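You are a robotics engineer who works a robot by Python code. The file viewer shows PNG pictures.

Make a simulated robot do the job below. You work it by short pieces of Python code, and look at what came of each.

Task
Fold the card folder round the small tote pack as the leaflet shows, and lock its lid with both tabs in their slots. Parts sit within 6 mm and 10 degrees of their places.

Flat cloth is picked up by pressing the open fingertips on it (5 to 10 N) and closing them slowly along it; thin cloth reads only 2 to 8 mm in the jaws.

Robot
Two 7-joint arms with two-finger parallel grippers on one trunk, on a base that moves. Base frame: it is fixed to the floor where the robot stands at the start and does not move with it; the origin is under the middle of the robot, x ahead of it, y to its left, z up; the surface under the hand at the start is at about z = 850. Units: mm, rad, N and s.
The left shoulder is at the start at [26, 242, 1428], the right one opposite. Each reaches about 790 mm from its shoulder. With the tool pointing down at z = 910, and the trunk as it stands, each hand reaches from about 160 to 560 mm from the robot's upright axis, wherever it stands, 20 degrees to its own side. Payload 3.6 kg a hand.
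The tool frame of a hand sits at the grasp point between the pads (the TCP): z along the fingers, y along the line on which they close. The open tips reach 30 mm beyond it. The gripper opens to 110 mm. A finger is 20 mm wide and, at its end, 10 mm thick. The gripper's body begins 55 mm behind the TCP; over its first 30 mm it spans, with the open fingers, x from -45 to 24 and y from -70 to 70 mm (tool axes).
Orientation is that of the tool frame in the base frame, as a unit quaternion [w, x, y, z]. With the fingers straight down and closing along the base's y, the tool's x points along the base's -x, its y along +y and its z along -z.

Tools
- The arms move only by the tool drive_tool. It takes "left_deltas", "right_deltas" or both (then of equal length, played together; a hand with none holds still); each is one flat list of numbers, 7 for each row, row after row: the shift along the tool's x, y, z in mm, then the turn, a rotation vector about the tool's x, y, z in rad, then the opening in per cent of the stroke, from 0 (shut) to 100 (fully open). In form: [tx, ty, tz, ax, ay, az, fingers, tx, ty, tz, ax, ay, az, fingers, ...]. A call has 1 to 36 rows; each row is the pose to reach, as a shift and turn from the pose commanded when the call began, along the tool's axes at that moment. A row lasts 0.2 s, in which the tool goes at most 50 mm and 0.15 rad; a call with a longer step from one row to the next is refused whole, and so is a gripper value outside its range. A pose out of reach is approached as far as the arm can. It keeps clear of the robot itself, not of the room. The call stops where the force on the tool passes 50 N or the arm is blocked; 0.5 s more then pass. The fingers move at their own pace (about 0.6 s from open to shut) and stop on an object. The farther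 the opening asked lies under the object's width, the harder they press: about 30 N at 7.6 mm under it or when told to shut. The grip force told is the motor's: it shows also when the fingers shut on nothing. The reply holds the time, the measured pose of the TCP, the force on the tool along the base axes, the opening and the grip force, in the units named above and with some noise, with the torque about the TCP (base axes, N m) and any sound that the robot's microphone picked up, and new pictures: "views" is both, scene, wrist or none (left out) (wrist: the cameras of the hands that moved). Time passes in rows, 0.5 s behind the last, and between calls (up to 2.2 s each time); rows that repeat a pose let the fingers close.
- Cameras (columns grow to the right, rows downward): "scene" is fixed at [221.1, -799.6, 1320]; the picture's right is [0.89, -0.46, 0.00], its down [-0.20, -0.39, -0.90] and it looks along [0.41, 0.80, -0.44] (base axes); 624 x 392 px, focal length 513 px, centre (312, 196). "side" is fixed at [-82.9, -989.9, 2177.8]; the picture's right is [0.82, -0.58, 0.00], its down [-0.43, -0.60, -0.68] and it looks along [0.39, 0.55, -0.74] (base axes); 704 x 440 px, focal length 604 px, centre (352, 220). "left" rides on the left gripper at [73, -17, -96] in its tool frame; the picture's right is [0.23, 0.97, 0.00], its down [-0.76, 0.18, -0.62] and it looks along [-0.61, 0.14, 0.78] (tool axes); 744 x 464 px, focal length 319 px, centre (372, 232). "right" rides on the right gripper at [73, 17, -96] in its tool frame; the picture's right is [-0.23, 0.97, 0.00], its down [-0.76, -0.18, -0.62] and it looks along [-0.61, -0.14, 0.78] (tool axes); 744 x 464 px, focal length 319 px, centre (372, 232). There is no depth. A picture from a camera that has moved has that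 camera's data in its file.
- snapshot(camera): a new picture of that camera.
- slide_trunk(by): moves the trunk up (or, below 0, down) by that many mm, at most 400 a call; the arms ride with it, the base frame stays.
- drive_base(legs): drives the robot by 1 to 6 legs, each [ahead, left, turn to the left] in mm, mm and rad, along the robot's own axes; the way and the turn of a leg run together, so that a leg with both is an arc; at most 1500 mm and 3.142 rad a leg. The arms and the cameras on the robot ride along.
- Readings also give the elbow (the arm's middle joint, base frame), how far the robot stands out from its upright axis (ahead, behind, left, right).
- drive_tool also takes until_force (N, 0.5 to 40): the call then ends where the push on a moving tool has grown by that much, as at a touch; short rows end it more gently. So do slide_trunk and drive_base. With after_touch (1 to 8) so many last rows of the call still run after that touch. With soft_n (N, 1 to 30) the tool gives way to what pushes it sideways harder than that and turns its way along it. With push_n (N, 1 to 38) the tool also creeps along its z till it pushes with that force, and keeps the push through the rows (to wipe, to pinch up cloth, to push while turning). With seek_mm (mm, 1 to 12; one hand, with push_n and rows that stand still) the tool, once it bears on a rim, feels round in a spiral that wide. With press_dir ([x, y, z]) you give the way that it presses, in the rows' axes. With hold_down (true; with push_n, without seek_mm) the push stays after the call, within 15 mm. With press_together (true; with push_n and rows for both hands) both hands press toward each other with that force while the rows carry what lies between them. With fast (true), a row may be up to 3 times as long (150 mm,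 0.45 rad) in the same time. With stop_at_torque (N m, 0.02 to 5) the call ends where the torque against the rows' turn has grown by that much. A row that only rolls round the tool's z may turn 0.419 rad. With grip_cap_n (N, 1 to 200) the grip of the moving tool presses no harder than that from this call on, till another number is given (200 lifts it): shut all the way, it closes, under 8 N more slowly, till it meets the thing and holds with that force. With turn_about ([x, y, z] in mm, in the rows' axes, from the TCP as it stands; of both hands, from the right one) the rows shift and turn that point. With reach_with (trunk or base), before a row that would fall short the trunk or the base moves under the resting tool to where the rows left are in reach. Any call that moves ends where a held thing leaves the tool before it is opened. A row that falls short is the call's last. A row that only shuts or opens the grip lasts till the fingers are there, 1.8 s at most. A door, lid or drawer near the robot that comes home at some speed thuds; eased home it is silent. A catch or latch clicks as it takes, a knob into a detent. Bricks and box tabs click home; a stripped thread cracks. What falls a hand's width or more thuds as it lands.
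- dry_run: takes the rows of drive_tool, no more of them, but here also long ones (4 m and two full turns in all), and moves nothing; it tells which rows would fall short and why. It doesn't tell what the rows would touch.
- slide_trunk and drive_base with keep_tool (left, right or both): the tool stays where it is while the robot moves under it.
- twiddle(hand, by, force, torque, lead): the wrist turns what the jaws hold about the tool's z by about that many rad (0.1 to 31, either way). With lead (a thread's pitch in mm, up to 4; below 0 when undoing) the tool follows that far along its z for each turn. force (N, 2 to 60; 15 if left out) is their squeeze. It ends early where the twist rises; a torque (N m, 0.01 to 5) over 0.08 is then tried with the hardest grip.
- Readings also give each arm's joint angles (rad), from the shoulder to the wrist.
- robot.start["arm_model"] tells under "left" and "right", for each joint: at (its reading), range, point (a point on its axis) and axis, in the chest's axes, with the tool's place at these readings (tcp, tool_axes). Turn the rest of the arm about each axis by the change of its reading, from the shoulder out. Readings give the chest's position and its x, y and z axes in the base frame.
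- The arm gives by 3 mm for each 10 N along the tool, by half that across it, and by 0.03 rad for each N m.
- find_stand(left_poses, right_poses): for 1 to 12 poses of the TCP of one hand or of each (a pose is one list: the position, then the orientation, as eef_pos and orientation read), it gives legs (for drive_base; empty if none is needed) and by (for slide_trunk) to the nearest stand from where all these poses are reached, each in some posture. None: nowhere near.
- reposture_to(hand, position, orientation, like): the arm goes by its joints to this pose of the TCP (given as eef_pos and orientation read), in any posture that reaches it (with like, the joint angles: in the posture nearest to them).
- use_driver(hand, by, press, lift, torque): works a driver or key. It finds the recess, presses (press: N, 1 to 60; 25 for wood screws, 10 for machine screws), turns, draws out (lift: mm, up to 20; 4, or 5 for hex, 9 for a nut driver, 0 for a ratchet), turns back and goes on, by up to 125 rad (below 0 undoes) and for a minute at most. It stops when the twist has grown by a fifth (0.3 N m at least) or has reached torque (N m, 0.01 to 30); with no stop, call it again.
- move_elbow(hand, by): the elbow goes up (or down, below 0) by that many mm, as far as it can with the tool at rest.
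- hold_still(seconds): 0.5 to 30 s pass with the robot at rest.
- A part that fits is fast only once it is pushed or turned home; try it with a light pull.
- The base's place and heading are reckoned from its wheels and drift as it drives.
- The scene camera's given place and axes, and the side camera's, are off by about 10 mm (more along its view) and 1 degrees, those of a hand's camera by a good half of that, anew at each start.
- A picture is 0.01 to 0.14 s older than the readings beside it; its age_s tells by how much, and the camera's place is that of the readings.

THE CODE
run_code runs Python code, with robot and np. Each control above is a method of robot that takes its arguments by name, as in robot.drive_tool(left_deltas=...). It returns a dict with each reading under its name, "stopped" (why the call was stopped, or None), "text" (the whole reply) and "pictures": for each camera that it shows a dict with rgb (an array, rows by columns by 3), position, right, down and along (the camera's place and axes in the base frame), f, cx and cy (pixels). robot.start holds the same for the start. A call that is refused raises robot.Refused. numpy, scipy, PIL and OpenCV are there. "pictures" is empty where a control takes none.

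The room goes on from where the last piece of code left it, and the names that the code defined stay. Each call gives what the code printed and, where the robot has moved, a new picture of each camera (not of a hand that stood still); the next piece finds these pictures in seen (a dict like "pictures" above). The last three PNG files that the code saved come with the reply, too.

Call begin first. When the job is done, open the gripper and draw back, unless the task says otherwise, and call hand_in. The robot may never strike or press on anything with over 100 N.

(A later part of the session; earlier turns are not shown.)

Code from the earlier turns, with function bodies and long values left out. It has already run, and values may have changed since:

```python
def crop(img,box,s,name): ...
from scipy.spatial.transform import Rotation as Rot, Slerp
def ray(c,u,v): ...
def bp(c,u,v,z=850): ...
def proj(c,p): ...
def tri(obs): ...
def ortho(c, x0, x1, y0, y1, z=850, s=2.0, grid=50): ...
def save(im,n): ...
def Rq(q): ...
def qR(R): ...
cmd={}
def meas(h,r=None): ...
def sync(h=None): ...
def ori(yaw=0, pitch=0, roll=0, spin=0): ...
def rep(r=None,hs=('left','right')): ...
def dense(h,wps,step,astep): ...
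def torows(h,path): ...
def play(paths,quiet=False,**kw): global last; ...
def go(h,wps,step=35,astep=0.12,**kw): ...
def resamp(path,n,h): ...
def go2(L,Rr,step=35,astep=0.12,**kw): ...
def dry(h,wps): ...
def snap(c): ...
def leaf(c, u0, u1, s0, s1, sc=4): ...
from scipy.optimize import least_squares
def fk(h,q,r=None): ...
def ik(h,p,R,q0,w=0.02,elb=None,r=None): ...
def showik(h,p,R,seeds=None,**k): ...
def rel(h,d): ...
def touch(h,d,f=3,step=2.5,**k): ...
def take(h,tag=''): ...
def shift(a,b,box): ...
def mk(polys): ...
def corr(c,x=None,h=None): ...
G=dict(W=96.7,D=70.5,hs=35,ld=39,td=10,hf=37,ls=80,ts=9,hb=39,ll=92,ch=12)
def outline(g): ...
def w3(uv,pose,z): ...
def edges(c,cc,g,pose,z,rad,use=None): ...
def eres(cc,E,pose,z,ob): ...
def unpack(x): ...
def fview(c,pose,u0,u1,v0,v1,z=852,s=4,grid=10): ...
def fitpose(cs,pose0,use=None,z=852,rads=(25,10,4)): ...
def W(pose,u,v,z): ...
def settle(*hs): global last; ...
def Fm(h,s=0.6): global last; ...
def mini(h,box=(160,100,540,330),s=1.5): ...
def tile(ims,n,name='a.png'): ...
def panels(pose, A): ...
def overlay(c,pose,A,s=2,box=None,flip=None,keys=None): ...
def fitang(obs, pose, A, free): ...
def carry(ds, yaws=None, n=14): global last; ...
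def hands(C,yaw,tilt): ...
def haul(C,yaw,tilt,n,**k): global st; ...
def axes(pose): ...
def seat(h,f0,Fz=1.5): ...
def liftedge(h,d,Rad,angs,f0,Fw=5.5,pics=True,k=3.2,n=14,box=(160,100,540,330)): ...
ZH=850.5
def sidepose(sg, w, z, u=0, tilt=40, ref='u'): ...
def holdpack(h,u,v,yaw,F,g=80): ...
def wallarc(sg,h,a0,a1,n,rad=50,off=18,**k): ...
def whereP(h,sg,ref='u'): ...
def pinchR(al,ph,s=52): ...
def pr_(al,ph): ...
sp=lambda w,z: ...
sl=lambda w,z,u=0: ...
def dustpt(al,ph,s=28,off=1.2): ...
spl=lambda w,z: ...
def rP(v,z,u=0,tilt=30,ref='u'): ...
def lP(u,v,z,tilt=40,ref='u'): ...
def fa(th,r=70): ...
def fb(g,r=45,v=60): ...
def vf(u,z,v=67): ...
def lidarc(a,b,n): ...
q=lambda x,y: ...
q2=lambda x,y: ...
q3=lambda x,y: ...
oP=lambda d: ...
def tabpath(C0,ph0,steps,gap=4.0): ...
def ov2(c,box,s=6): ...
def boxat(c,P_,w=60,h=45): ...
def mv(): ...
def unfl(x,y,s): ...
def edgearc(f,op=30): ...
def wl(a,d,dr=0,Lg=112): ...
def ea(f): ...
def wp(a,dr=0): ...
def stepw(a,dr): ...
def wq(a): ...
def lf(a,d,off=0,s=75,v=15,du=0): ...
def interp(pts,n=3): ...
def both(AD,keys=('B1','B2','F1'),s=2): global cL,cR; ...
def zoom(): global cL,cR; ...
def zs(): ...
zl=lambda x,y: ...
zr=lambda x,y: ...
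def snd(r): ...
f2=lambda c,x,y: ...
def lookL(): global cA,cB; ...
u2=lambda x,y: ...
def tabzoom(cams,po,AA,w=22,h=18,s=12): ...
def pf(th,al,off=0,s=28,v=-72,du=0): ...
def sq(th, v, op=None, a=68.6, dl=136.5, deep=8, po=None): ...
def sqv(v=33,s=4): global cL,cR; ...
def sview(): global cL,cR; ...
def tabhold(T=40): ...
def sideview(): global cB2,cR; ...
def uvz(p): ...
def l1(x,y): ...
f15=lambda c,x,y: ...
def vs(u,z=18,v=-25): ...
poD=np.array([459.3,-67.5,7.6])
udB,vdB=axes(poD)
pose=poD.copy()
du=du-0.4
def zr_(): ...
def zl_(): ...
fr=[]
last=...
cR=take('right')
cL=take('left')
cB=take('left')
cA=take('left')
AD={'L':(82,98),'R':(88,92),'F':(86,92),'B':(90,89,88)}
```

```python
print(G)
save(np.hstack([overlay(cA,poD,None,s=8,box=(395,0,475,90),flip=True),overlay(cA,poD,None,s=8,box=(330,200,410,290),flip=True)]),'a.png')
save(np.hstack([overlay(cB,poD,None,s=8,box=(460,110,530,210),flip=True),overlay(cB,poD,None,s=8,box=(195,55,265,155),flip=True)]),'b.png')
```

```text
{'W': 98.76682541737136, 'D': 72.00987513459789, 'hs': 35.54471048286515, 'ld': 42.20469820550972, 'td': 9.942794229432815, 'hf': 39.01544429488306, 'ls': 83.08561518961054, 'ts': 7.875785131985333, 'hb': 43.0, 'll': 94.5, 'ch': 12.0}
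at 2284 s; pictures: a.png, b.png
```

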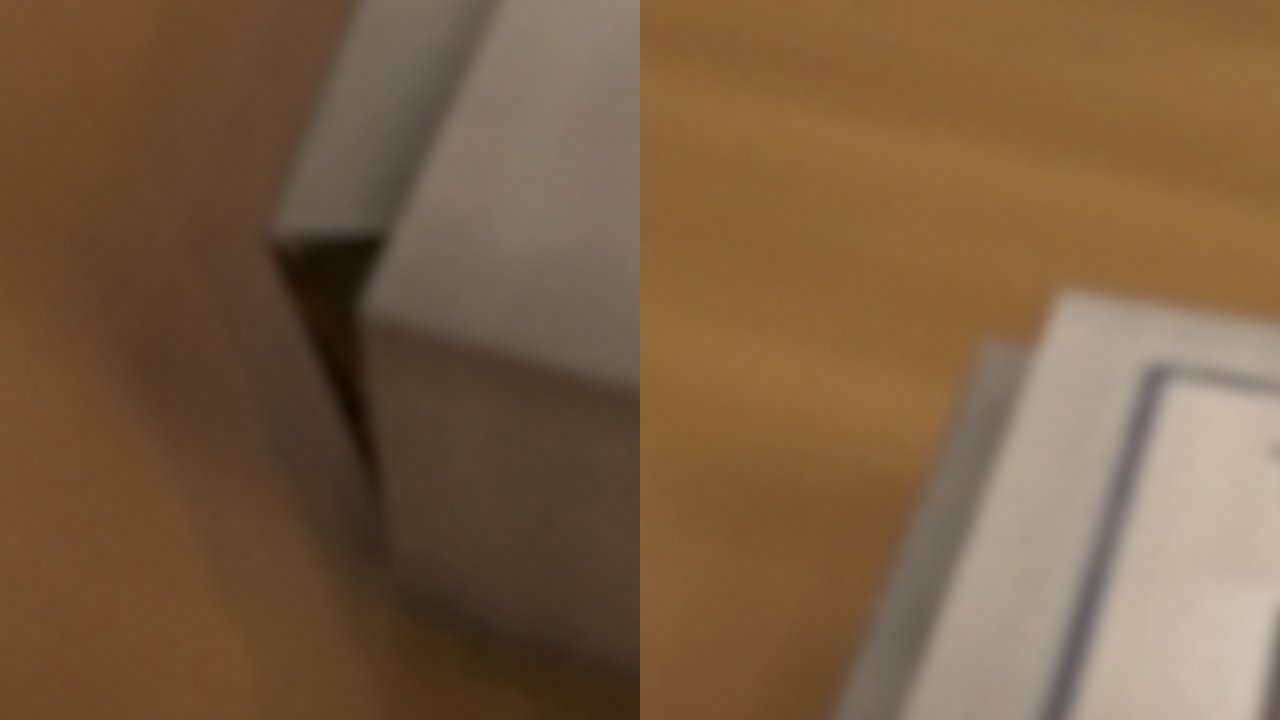

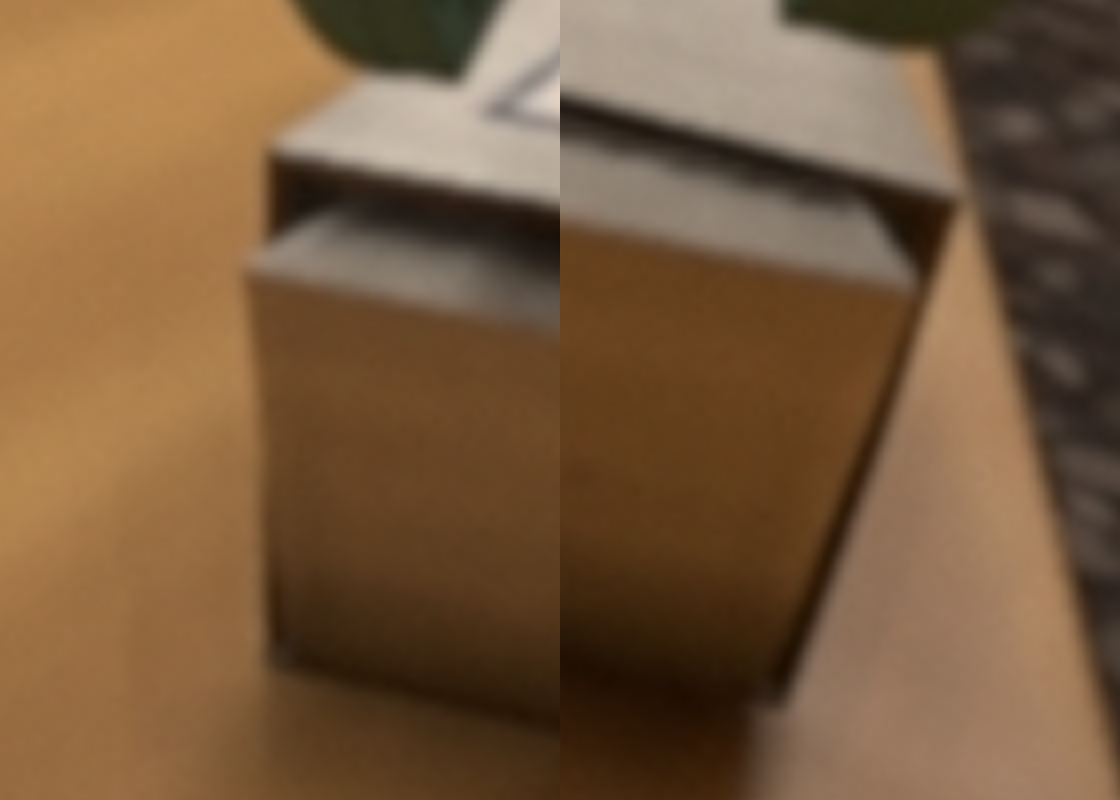

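```python
def zb(box,X,Y,s=8,x0=0): return (box[2]-(X-x0)/s, box[3]-Y/s)
bA1=(395,0,475,90);bA2=(330,200,410,290);bB1=(460,110,530,210);bB2=(195,55,265,155)
pts={'Lfront':(zb(bA1,272,240),zb(bB2,915,288,x0=560)),'Ftop':(zb(bA1,358,308),zb(bB2,958,198,x0=560)),'Fbot':(zb(bA1,392,588),zb(bB2,785,705,x0=560)),
     'Lback':(zb(bA2,982,342,x0=640),zb(bB1,245,272)),'Btop':(zb(bA2,1060,290,x0=640),zb(bB1,270,152))}
def tri2(obs):
    f=lambda P:np.concatenate([proj(corr(c),P)-np.array(p) for c,p in obs])
    s=least_squares(f,W(poD,0,90,880)); return s.x,np.abs(s.fun).max()
def tofold(P,po=None):
    po=poD if po is None else po
    return Rot.from_euler('z',-po[2],degrees=True).apply(P-np.array([po[0],po[1],851]))
for k,(a,b) in pts.items():
    P,r=tri2([(cA,a),(cB,b)]); print(k,tofold(P).round(1),round(r,1))
```

```text
Lfront [-71.9 103.6  37.6] 1.2
Ftop [-75.1  97.6  40.6] 1.3
Fbot [-73.4  98.6   2.8] 1.6
Lback [ 70.2 104.1  36.7] 0.2
Btop [72.4 97.6 42.3] 0.3
at 2284 s; pictures: none, as the robot has not moved
```

```python
print(pose, ZH)
wr=[(*rP(-130,70,-15,30),0),(*rP(-120,35,0,20),0),(*rP(-108,11,0,20),0)]
wl=[(W(poD,-10,110,965),ori(7.6-45,20),0),(*lP(0,135,70,35),0),(*lP(0,112,27,35),0)]
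print(dry('right',wr)); print(dry('left',wl))
```

```text
[459.3 -67.5   7.6] 850.5
every row is in reach
{'stopped': None, 'text': 'every row is in reach', 'every row is in reach': '', 'pictures': {}}
every row is in reach
{'stopped': None, 'text': 'every row is in reach', 'every row is in reach': '', 'pictures': {}}
at 2284 s; pictures: scene, side
```

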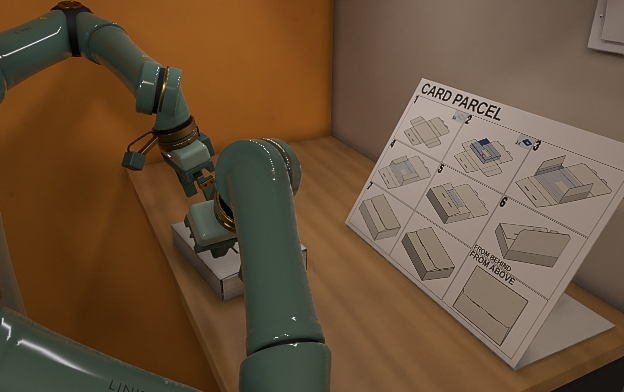

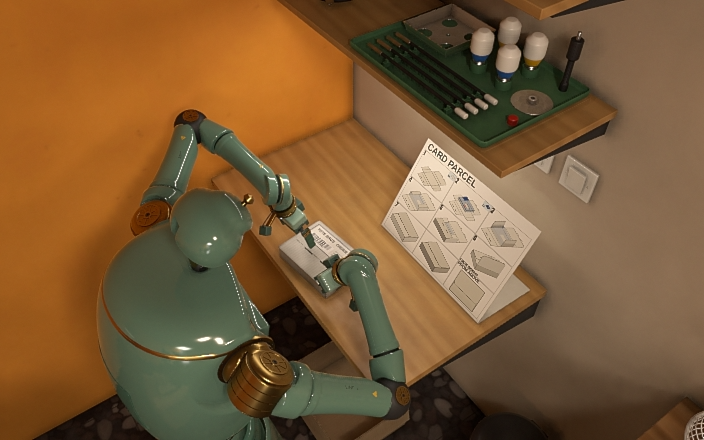

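```python
go('right',wr[:2],quiet=True); print(last['right_elbow'],last['stopped'])
go('right',wr[2:],step=8,quiet=True,until_force=4); print(last['right_elbow'],last['stopped'],last['right_eef_pos'],last['right_wrist_force'])
go('left',wl[:2],quiet=True); print(last['left_elbow'],last['stopped'])
go('left',wl[2:],step=10,quiet=True); print(last['left_elbow'],last['stopped'],last['left_eef_pos'],last['left_wrist_force'])
AD={'L':(81.6,95),'R':(88,88),'F':(87,91),'B':(91,88,88)}
both(AD,keys=('L0','R0','F0','B0','base'))
```

```text
[360.4, -518.9, 1008.1] None
[354.6, -508.3, 994.1] None [473.5, -194.2, 890.3] [0.5, -0.5, -0.3]
[171.1, 341.4, 1134.7] None
[193.6, 328.4, 1126.8] None [442.0, 69.1, 896.1] [-0.4, -0.3, -0.3]
at 2292 s; pictures: scene, right, left, side, a.png, b.png
```

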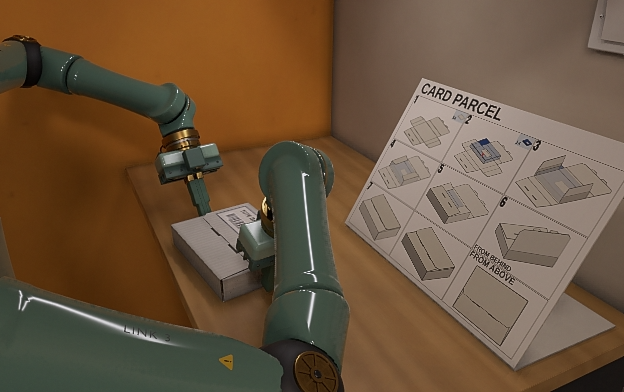

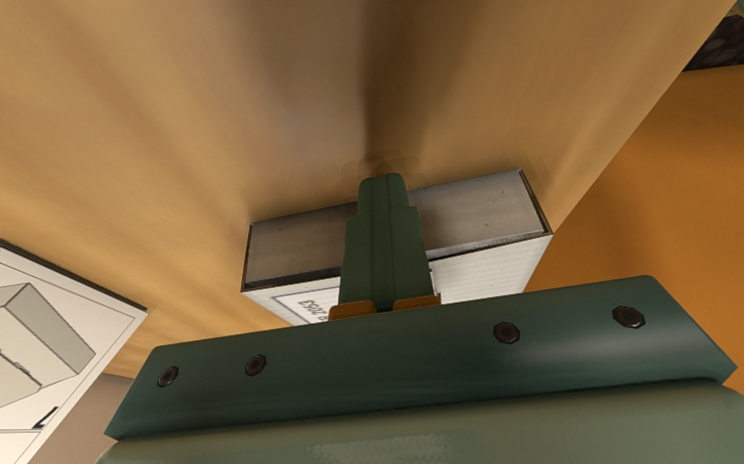

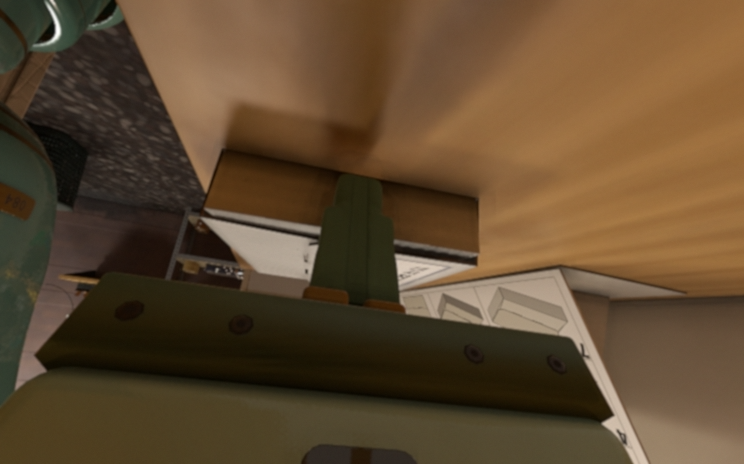

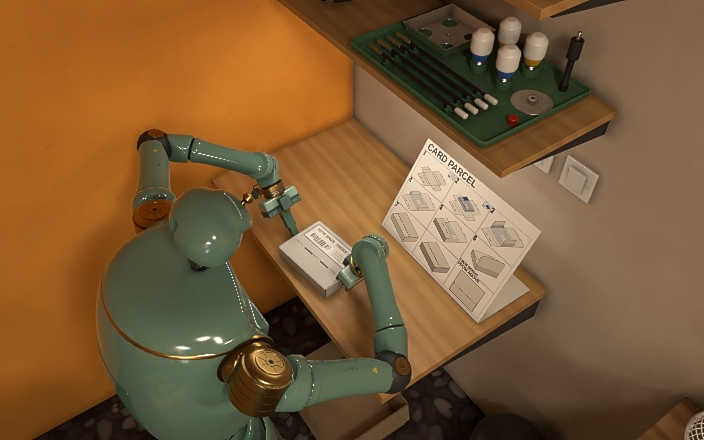

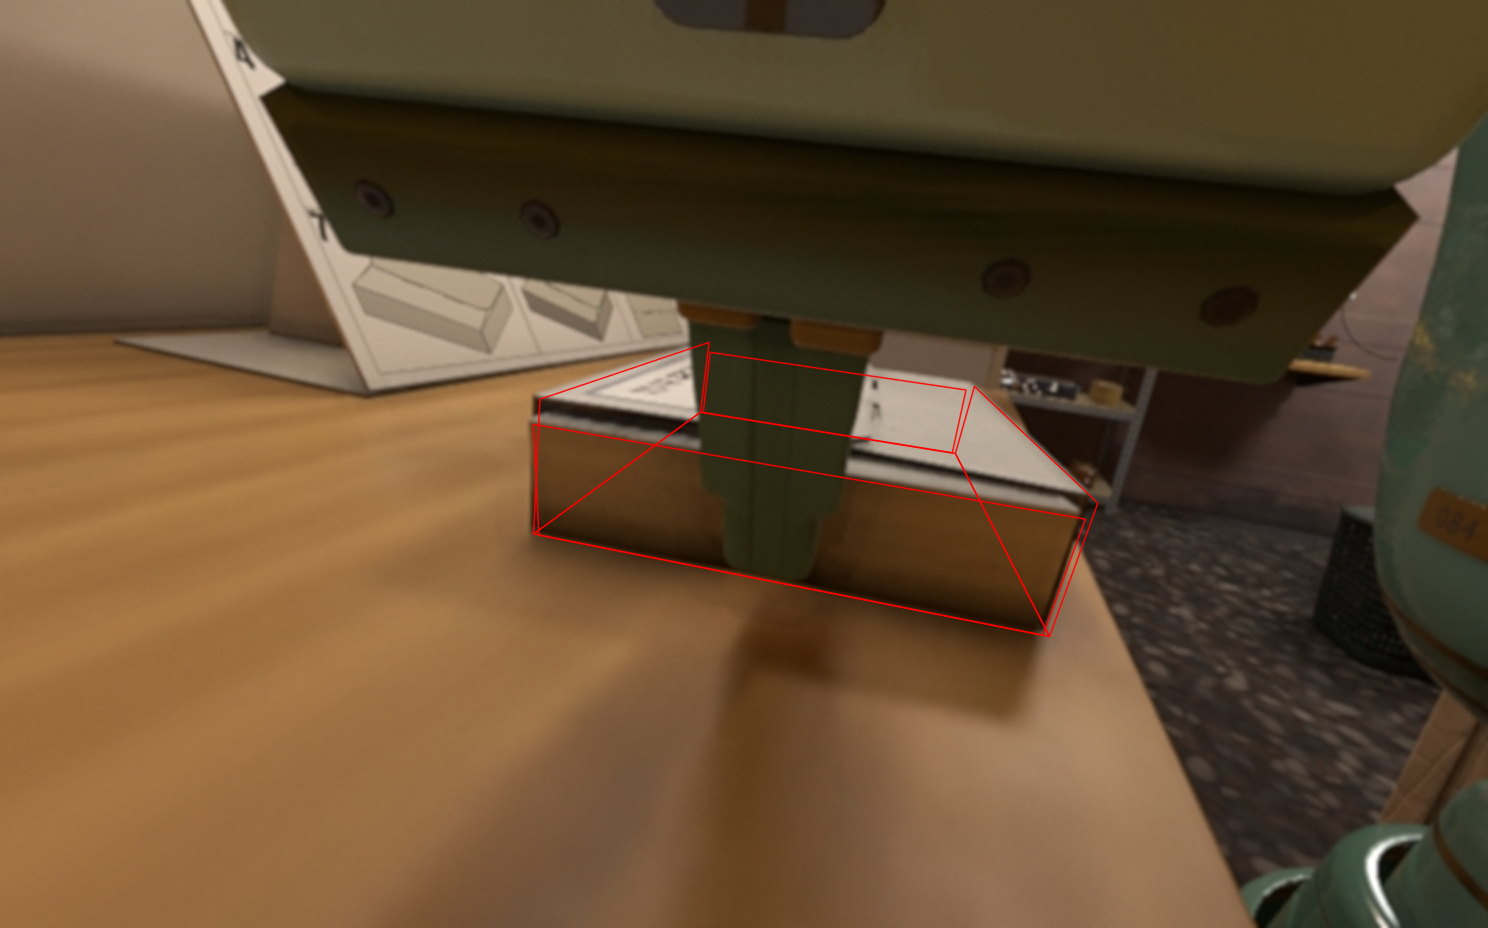

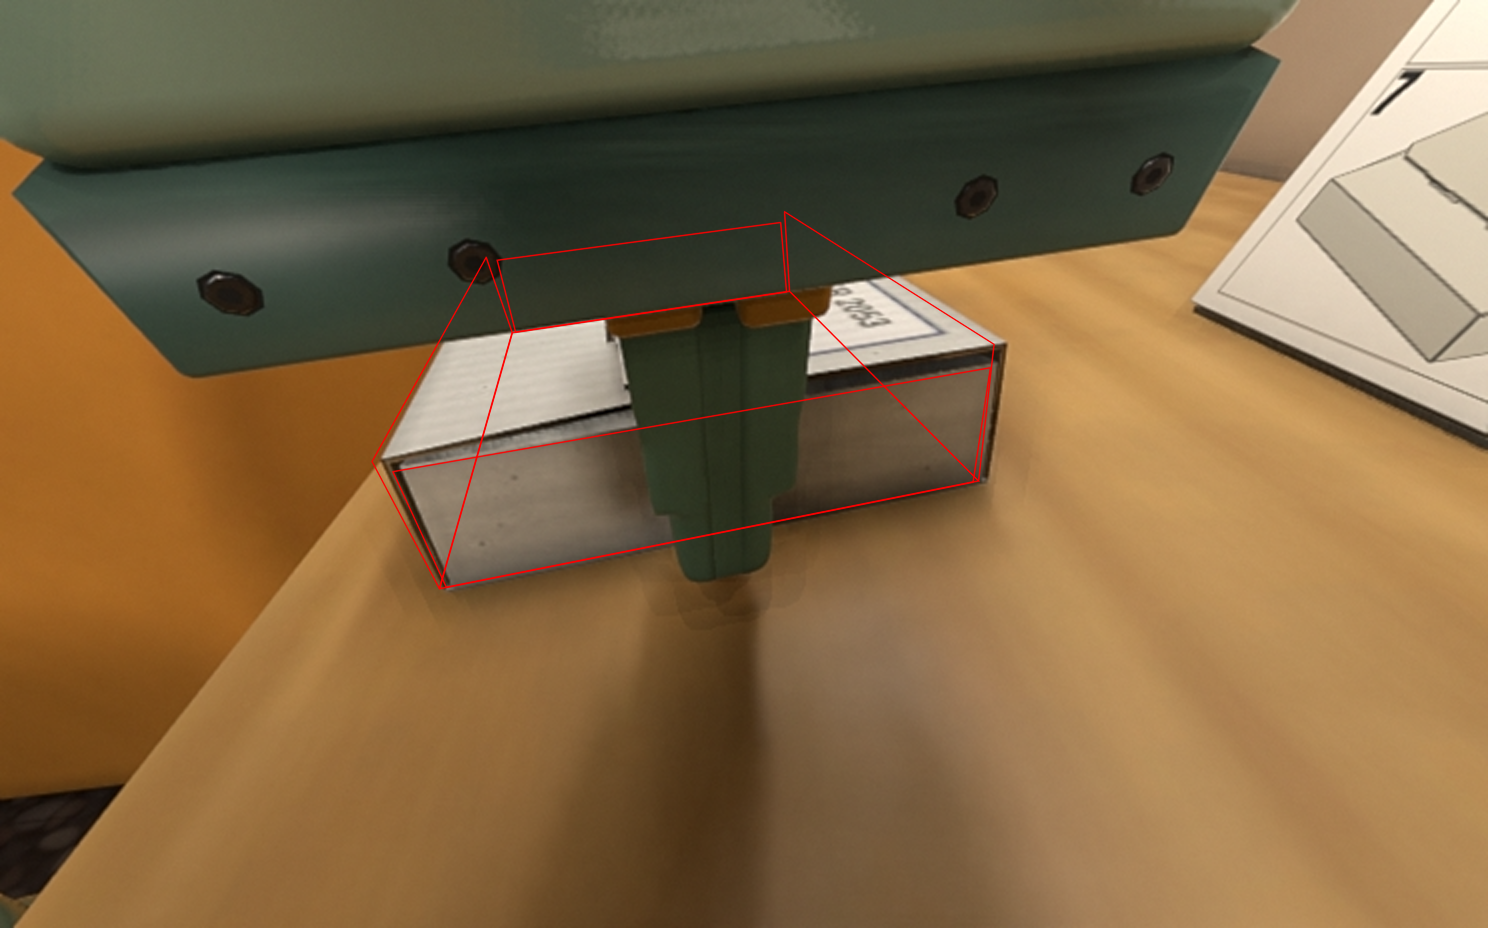

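```python
def mf(h):
    l=[l for l in last['text'].split('\n') if h+'_mean' in l]
    F=np.array(eval(l[0].split(':')[1])) if l else np.array(last[h+'_wrist_force'])
    return np.array([F@udB,F@vdB,F[2]]).round(1)
go('right',[(*rP(-102,11,0,20),0),(*rP(-99.6,11,0,20),0)],step=3,quiet=True); Fm('right',1.0); print('R',mf('right'),snd(last))
for v in [105,103,101.5,100,98.5,97]:
    go('left',[(*lP(0,v,27,35),0)],step=3,quiet=True); s=snd(last); Fm('left',1.0); print(v,mf('left'),mf('right'),s,snd(last))
    if mf('left')[1]>5: break
both(AD,keys=('L0','R0','F0','B0','base'))
```

```text
R [-0.2 -0.4  0.1] []
105 [ 0.   0.1 -0. ] [ 0.  -0.2 -0.2] [] []
103 [ 0.2  0.5 -0.2] [ 0.3 -0.3  0. ] [] []
101.5 [-0.2  0.3 -0.2] [-0.  -0.5 -0.1] [] []
100 [-0.1  0.8  0.2] [ 0.  -0.4  0.1] [] []
98.5 [ 0.1  0.5 -0.1] [ 0.  -0.4 -0.5] [] []
97 [0.2 1.4 0.1] [-0.1 -0.5  0. ] [] []
at 2304 s; pictures: scene, right, left, side, a.png, b.png
```

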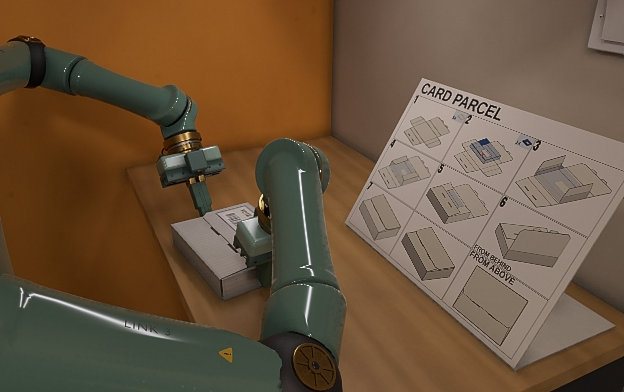

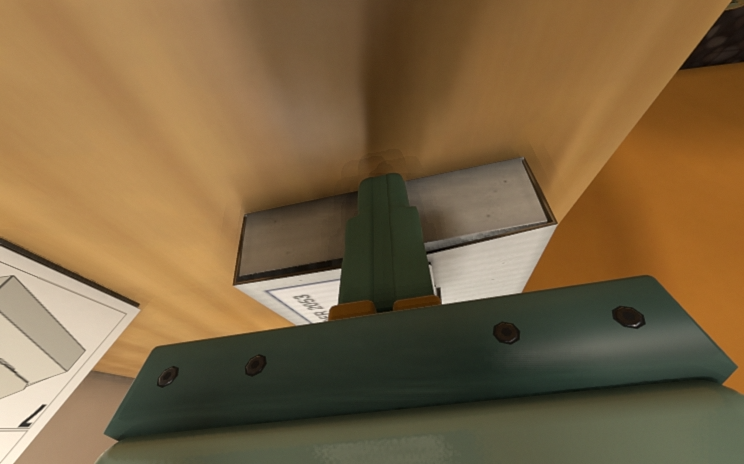

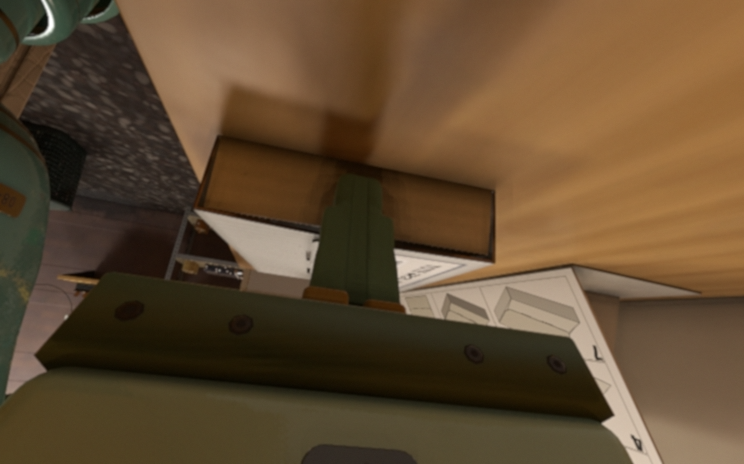

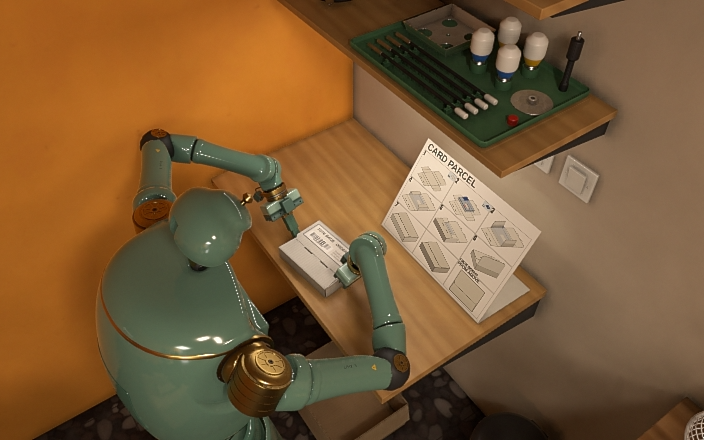

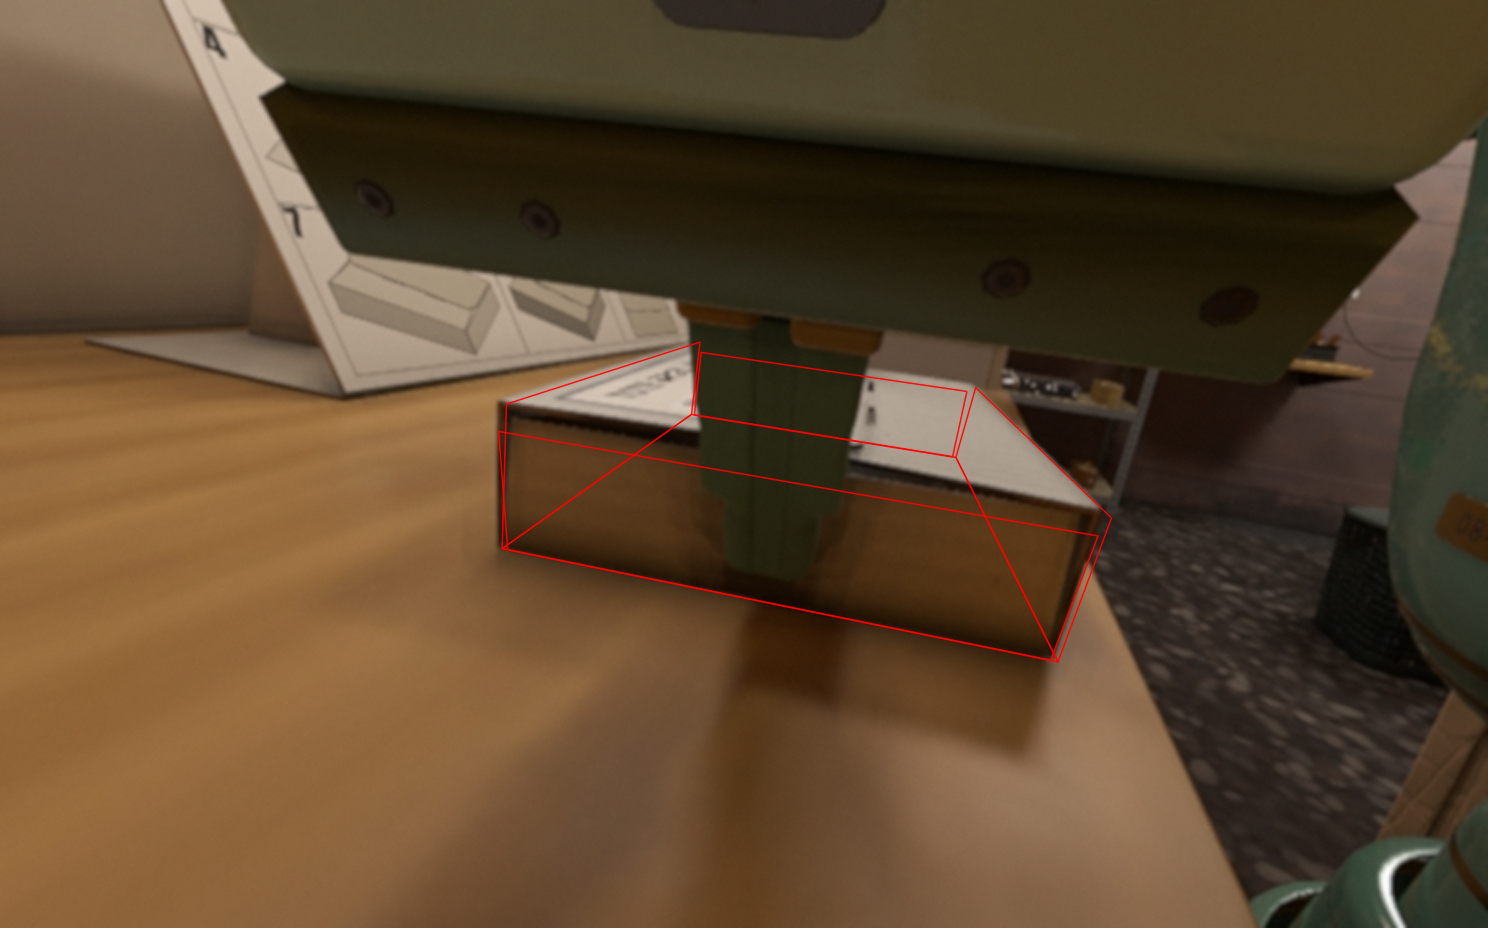

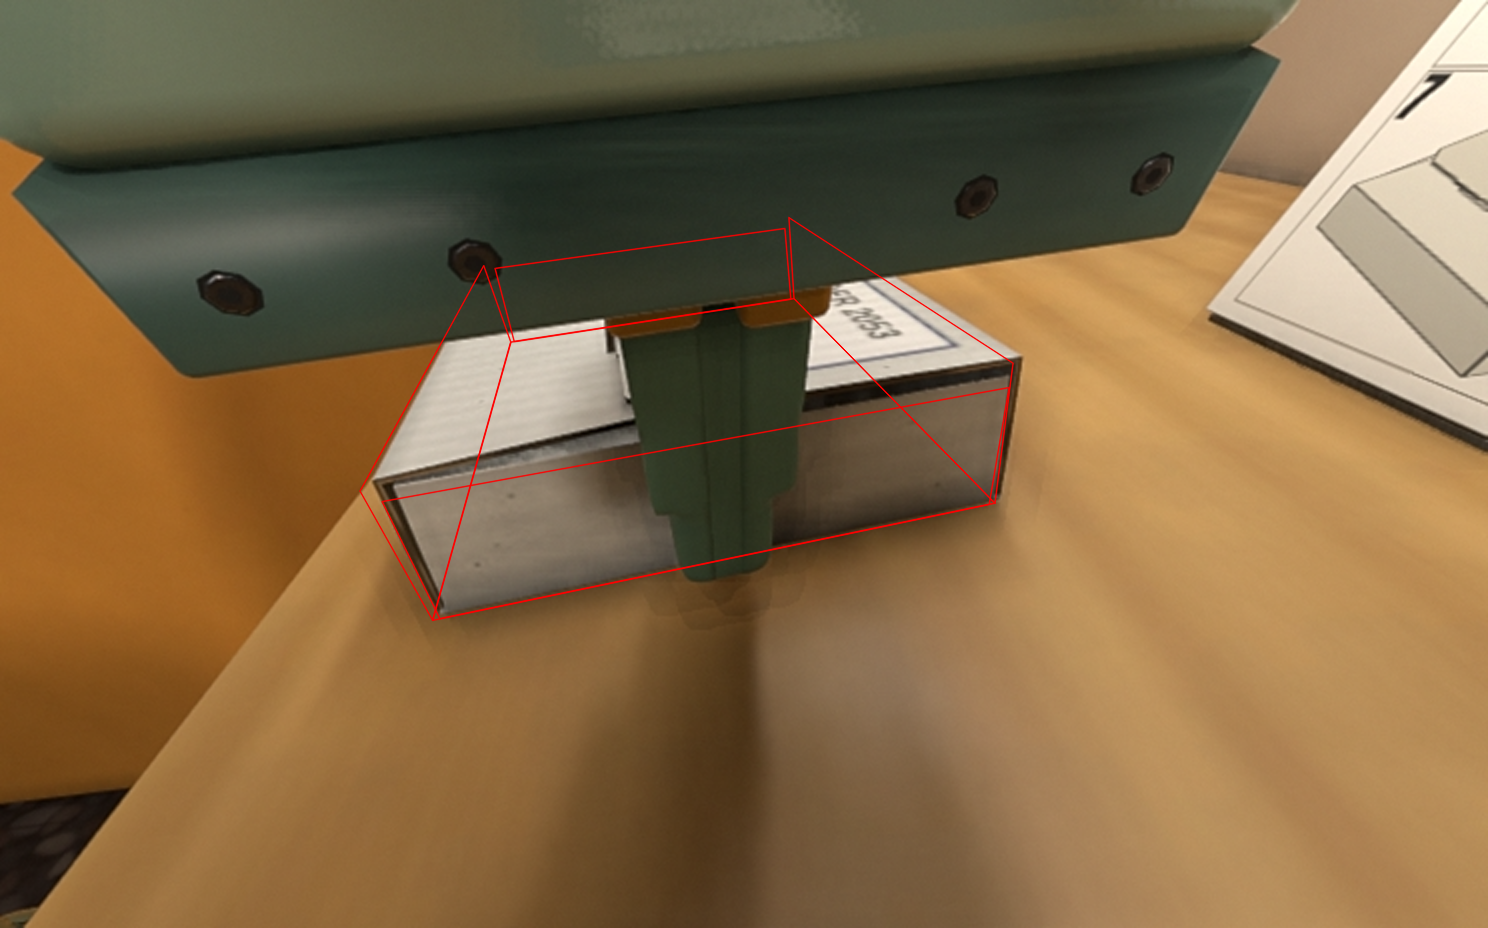

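```python
for v in [96,95]:
    go('left',[(*lP(0,v,27,35),0)],step=3,quiet=True); s=snd(last); Fm('left',1.5); print(v,mf('left'),mf('right'),s,snd(last))
    if mf('left')[1]>4: break
for k in range(2):
    Fm('left',22); print(mf('left'),mf('right'),snd(last))
cH=take('left')
for v in [96.5,98,99.5,101,102.5,105,112]:
    go('left',[(*lP(0,v,27,35),0)],step=3,quiet=True); s=snd(last); Fm('left',1.0); print(v,mf('left'),mf('right'),s,snd(last))
both(AD,keys=('L0','R0','F0','B0','base'))
```

```text
96 [0.  1.1 0.2] [ 0.1 -0.8  0. ] [] []
95 [-0.1  1.7  0.3] [ 0.1 -0.9 -0.1] [] []
[0.  1.1 0.2] [-0.  -0.9  0.1] []
[-0.   1.   0.2] [-0.  -1.   0.1] []
96.5 [-0.1  0.9 -0. ] [ 0.1 -0.9  0.2] [] []
98 [ 0.1  0.7 -0.2] [-0.1 -1.   0.1] [] []
99.5 [-0.1  0.2  0. ] [ 0.1 -0.5  0.2] [] []
101 [-0.1  0.1 -0.1] [ 0.1 -0.4  0. ] [] []
102.5 [-0.  -0.  -0.1] [ 0.  -0.3  0. ] [] []
105 [-0.  -0.  -0.2] [ 0.3 -0.4 -0.1] [] []
112 [-0.1 -0.   0.1] [-0.1 -0.2  0.1] [] []
at 2363 s; pictures: scene, left, side, a.png, b.png
```

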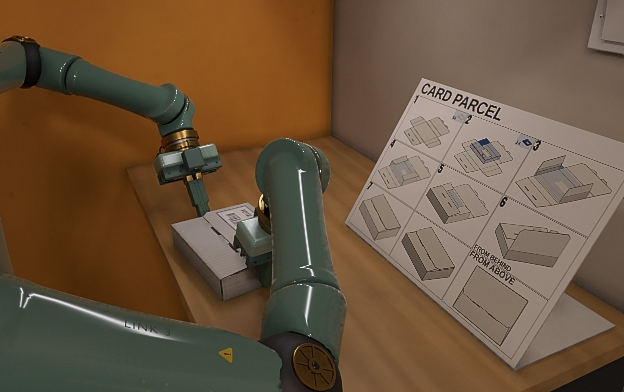

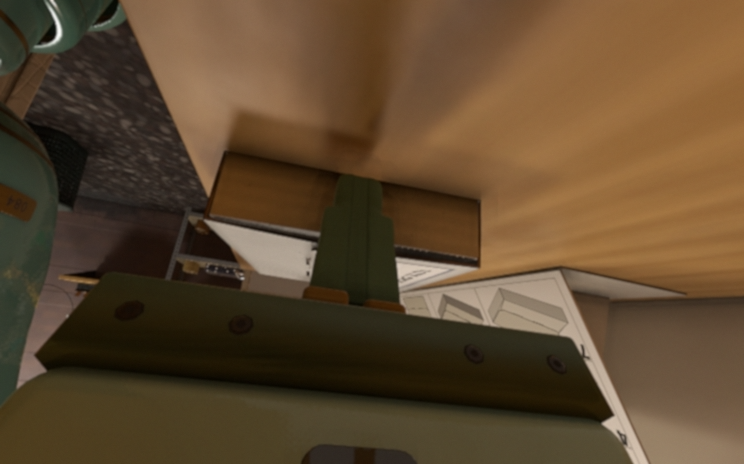

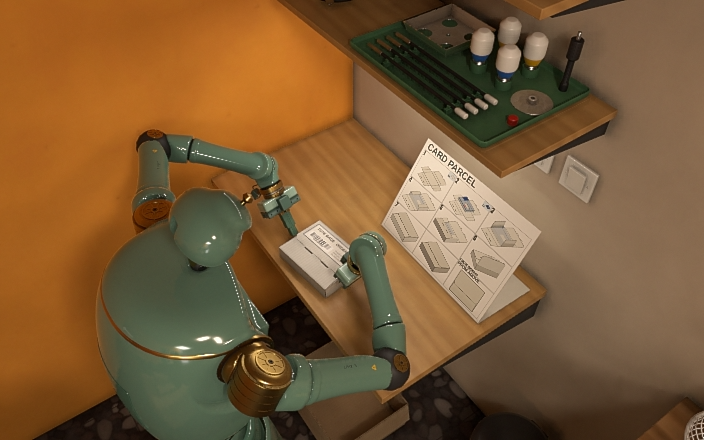

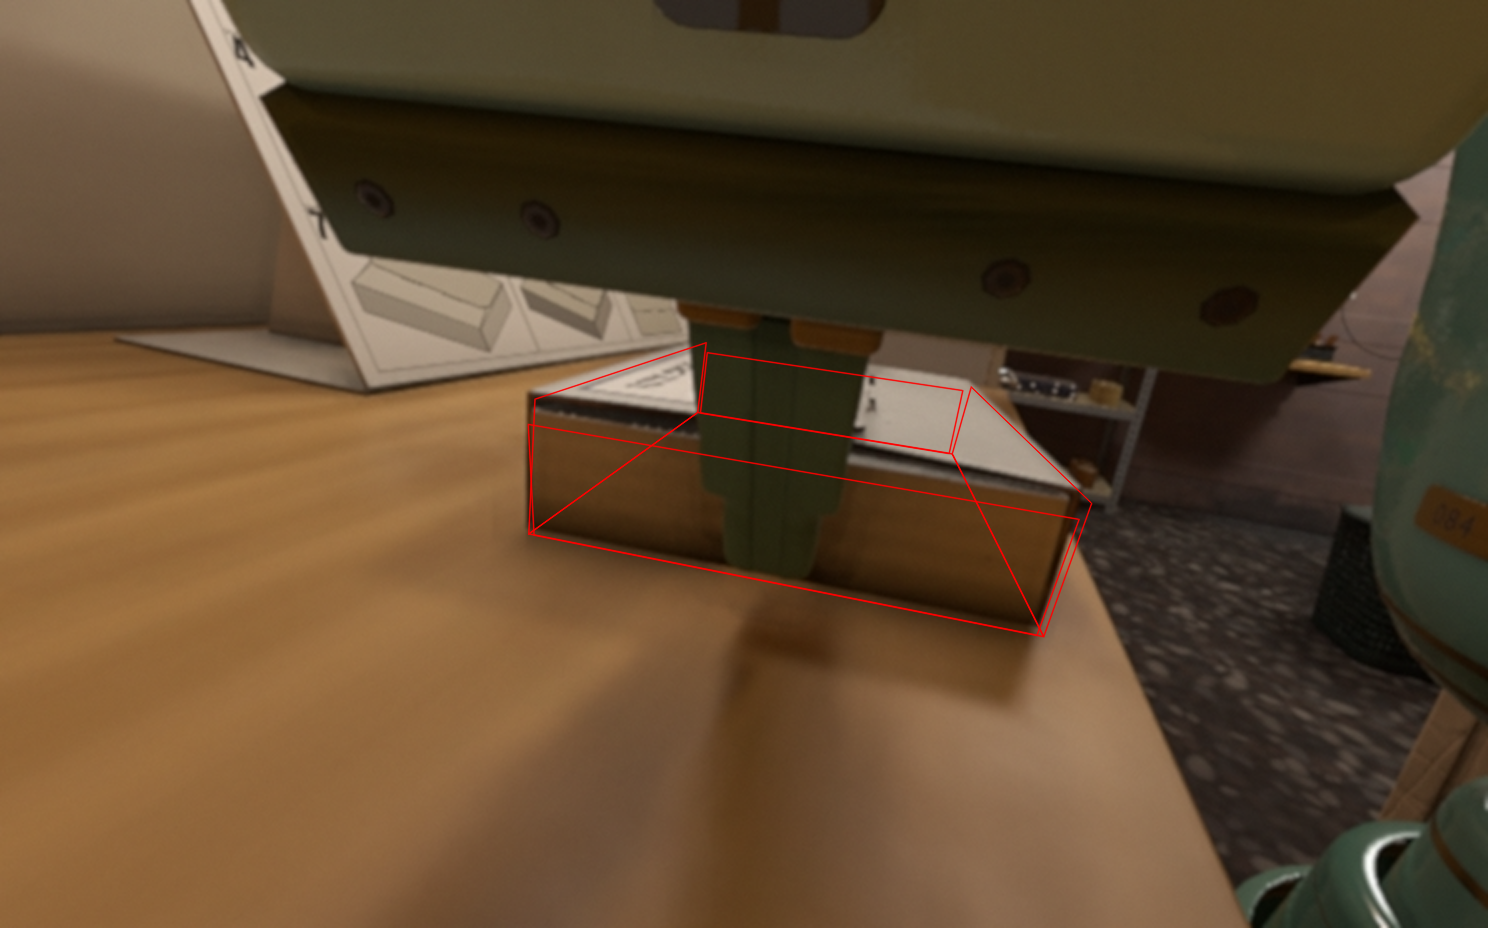

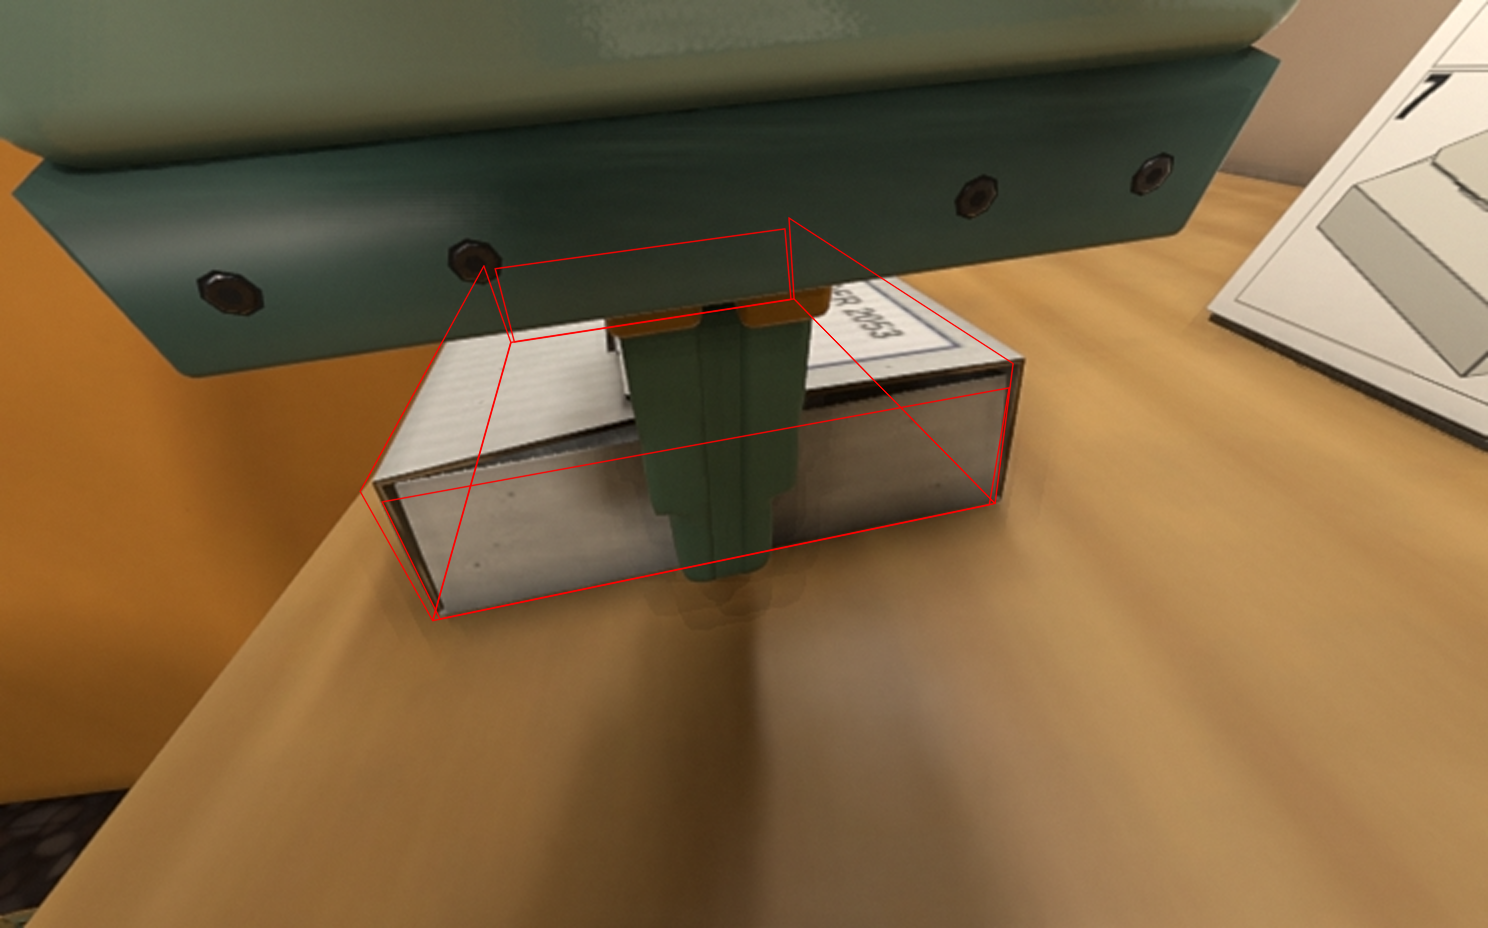

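```python
go('right',[(*rP(-104,11,0,20),0)],step=1.5,quiet=True); print(snd(last))
go('right',[(*rP(-120,20,0,20),0),(*rP(-130,70,-15,30),0)],step=15,quiet=True)
go('left',[(*lP(0,135,70,35),0),(W(poD,0,130,950),ori(7.6-90,35),100),(W(poD,0,120,938),ori(7.6-90,35),100)],quiet=True)
robot.hold_still(seconds=1); cB=take('left')
go('left',[(W(poD,-10,110,965),ori(7.6-45,20),100),(W(poD,-20,82,945),ori(7.6,15),100)],quiet=True)
robot.hold_still(seconds=1); cA=take('left'); cR=take('right')
save(np.hstack([overlay(cA,poD,None,s=8,box=bA1,flip=True),overlay(cA,poD,None,s=8,box=bA2,flip=True)]),'a.png')
save(np.hstack([overlay(cB,poD,None,s=8,box=bB1,flip=True),overlay(cB,poD,None,s=8,box=bB2,flip=True)]),'b.png')
save(overlay(cA,poD,None,s=2,flip=True),'c.png')
```

```text
[]
at 2372 s; pictures: scene, right, left, side, a.png, b.png, c.png
```

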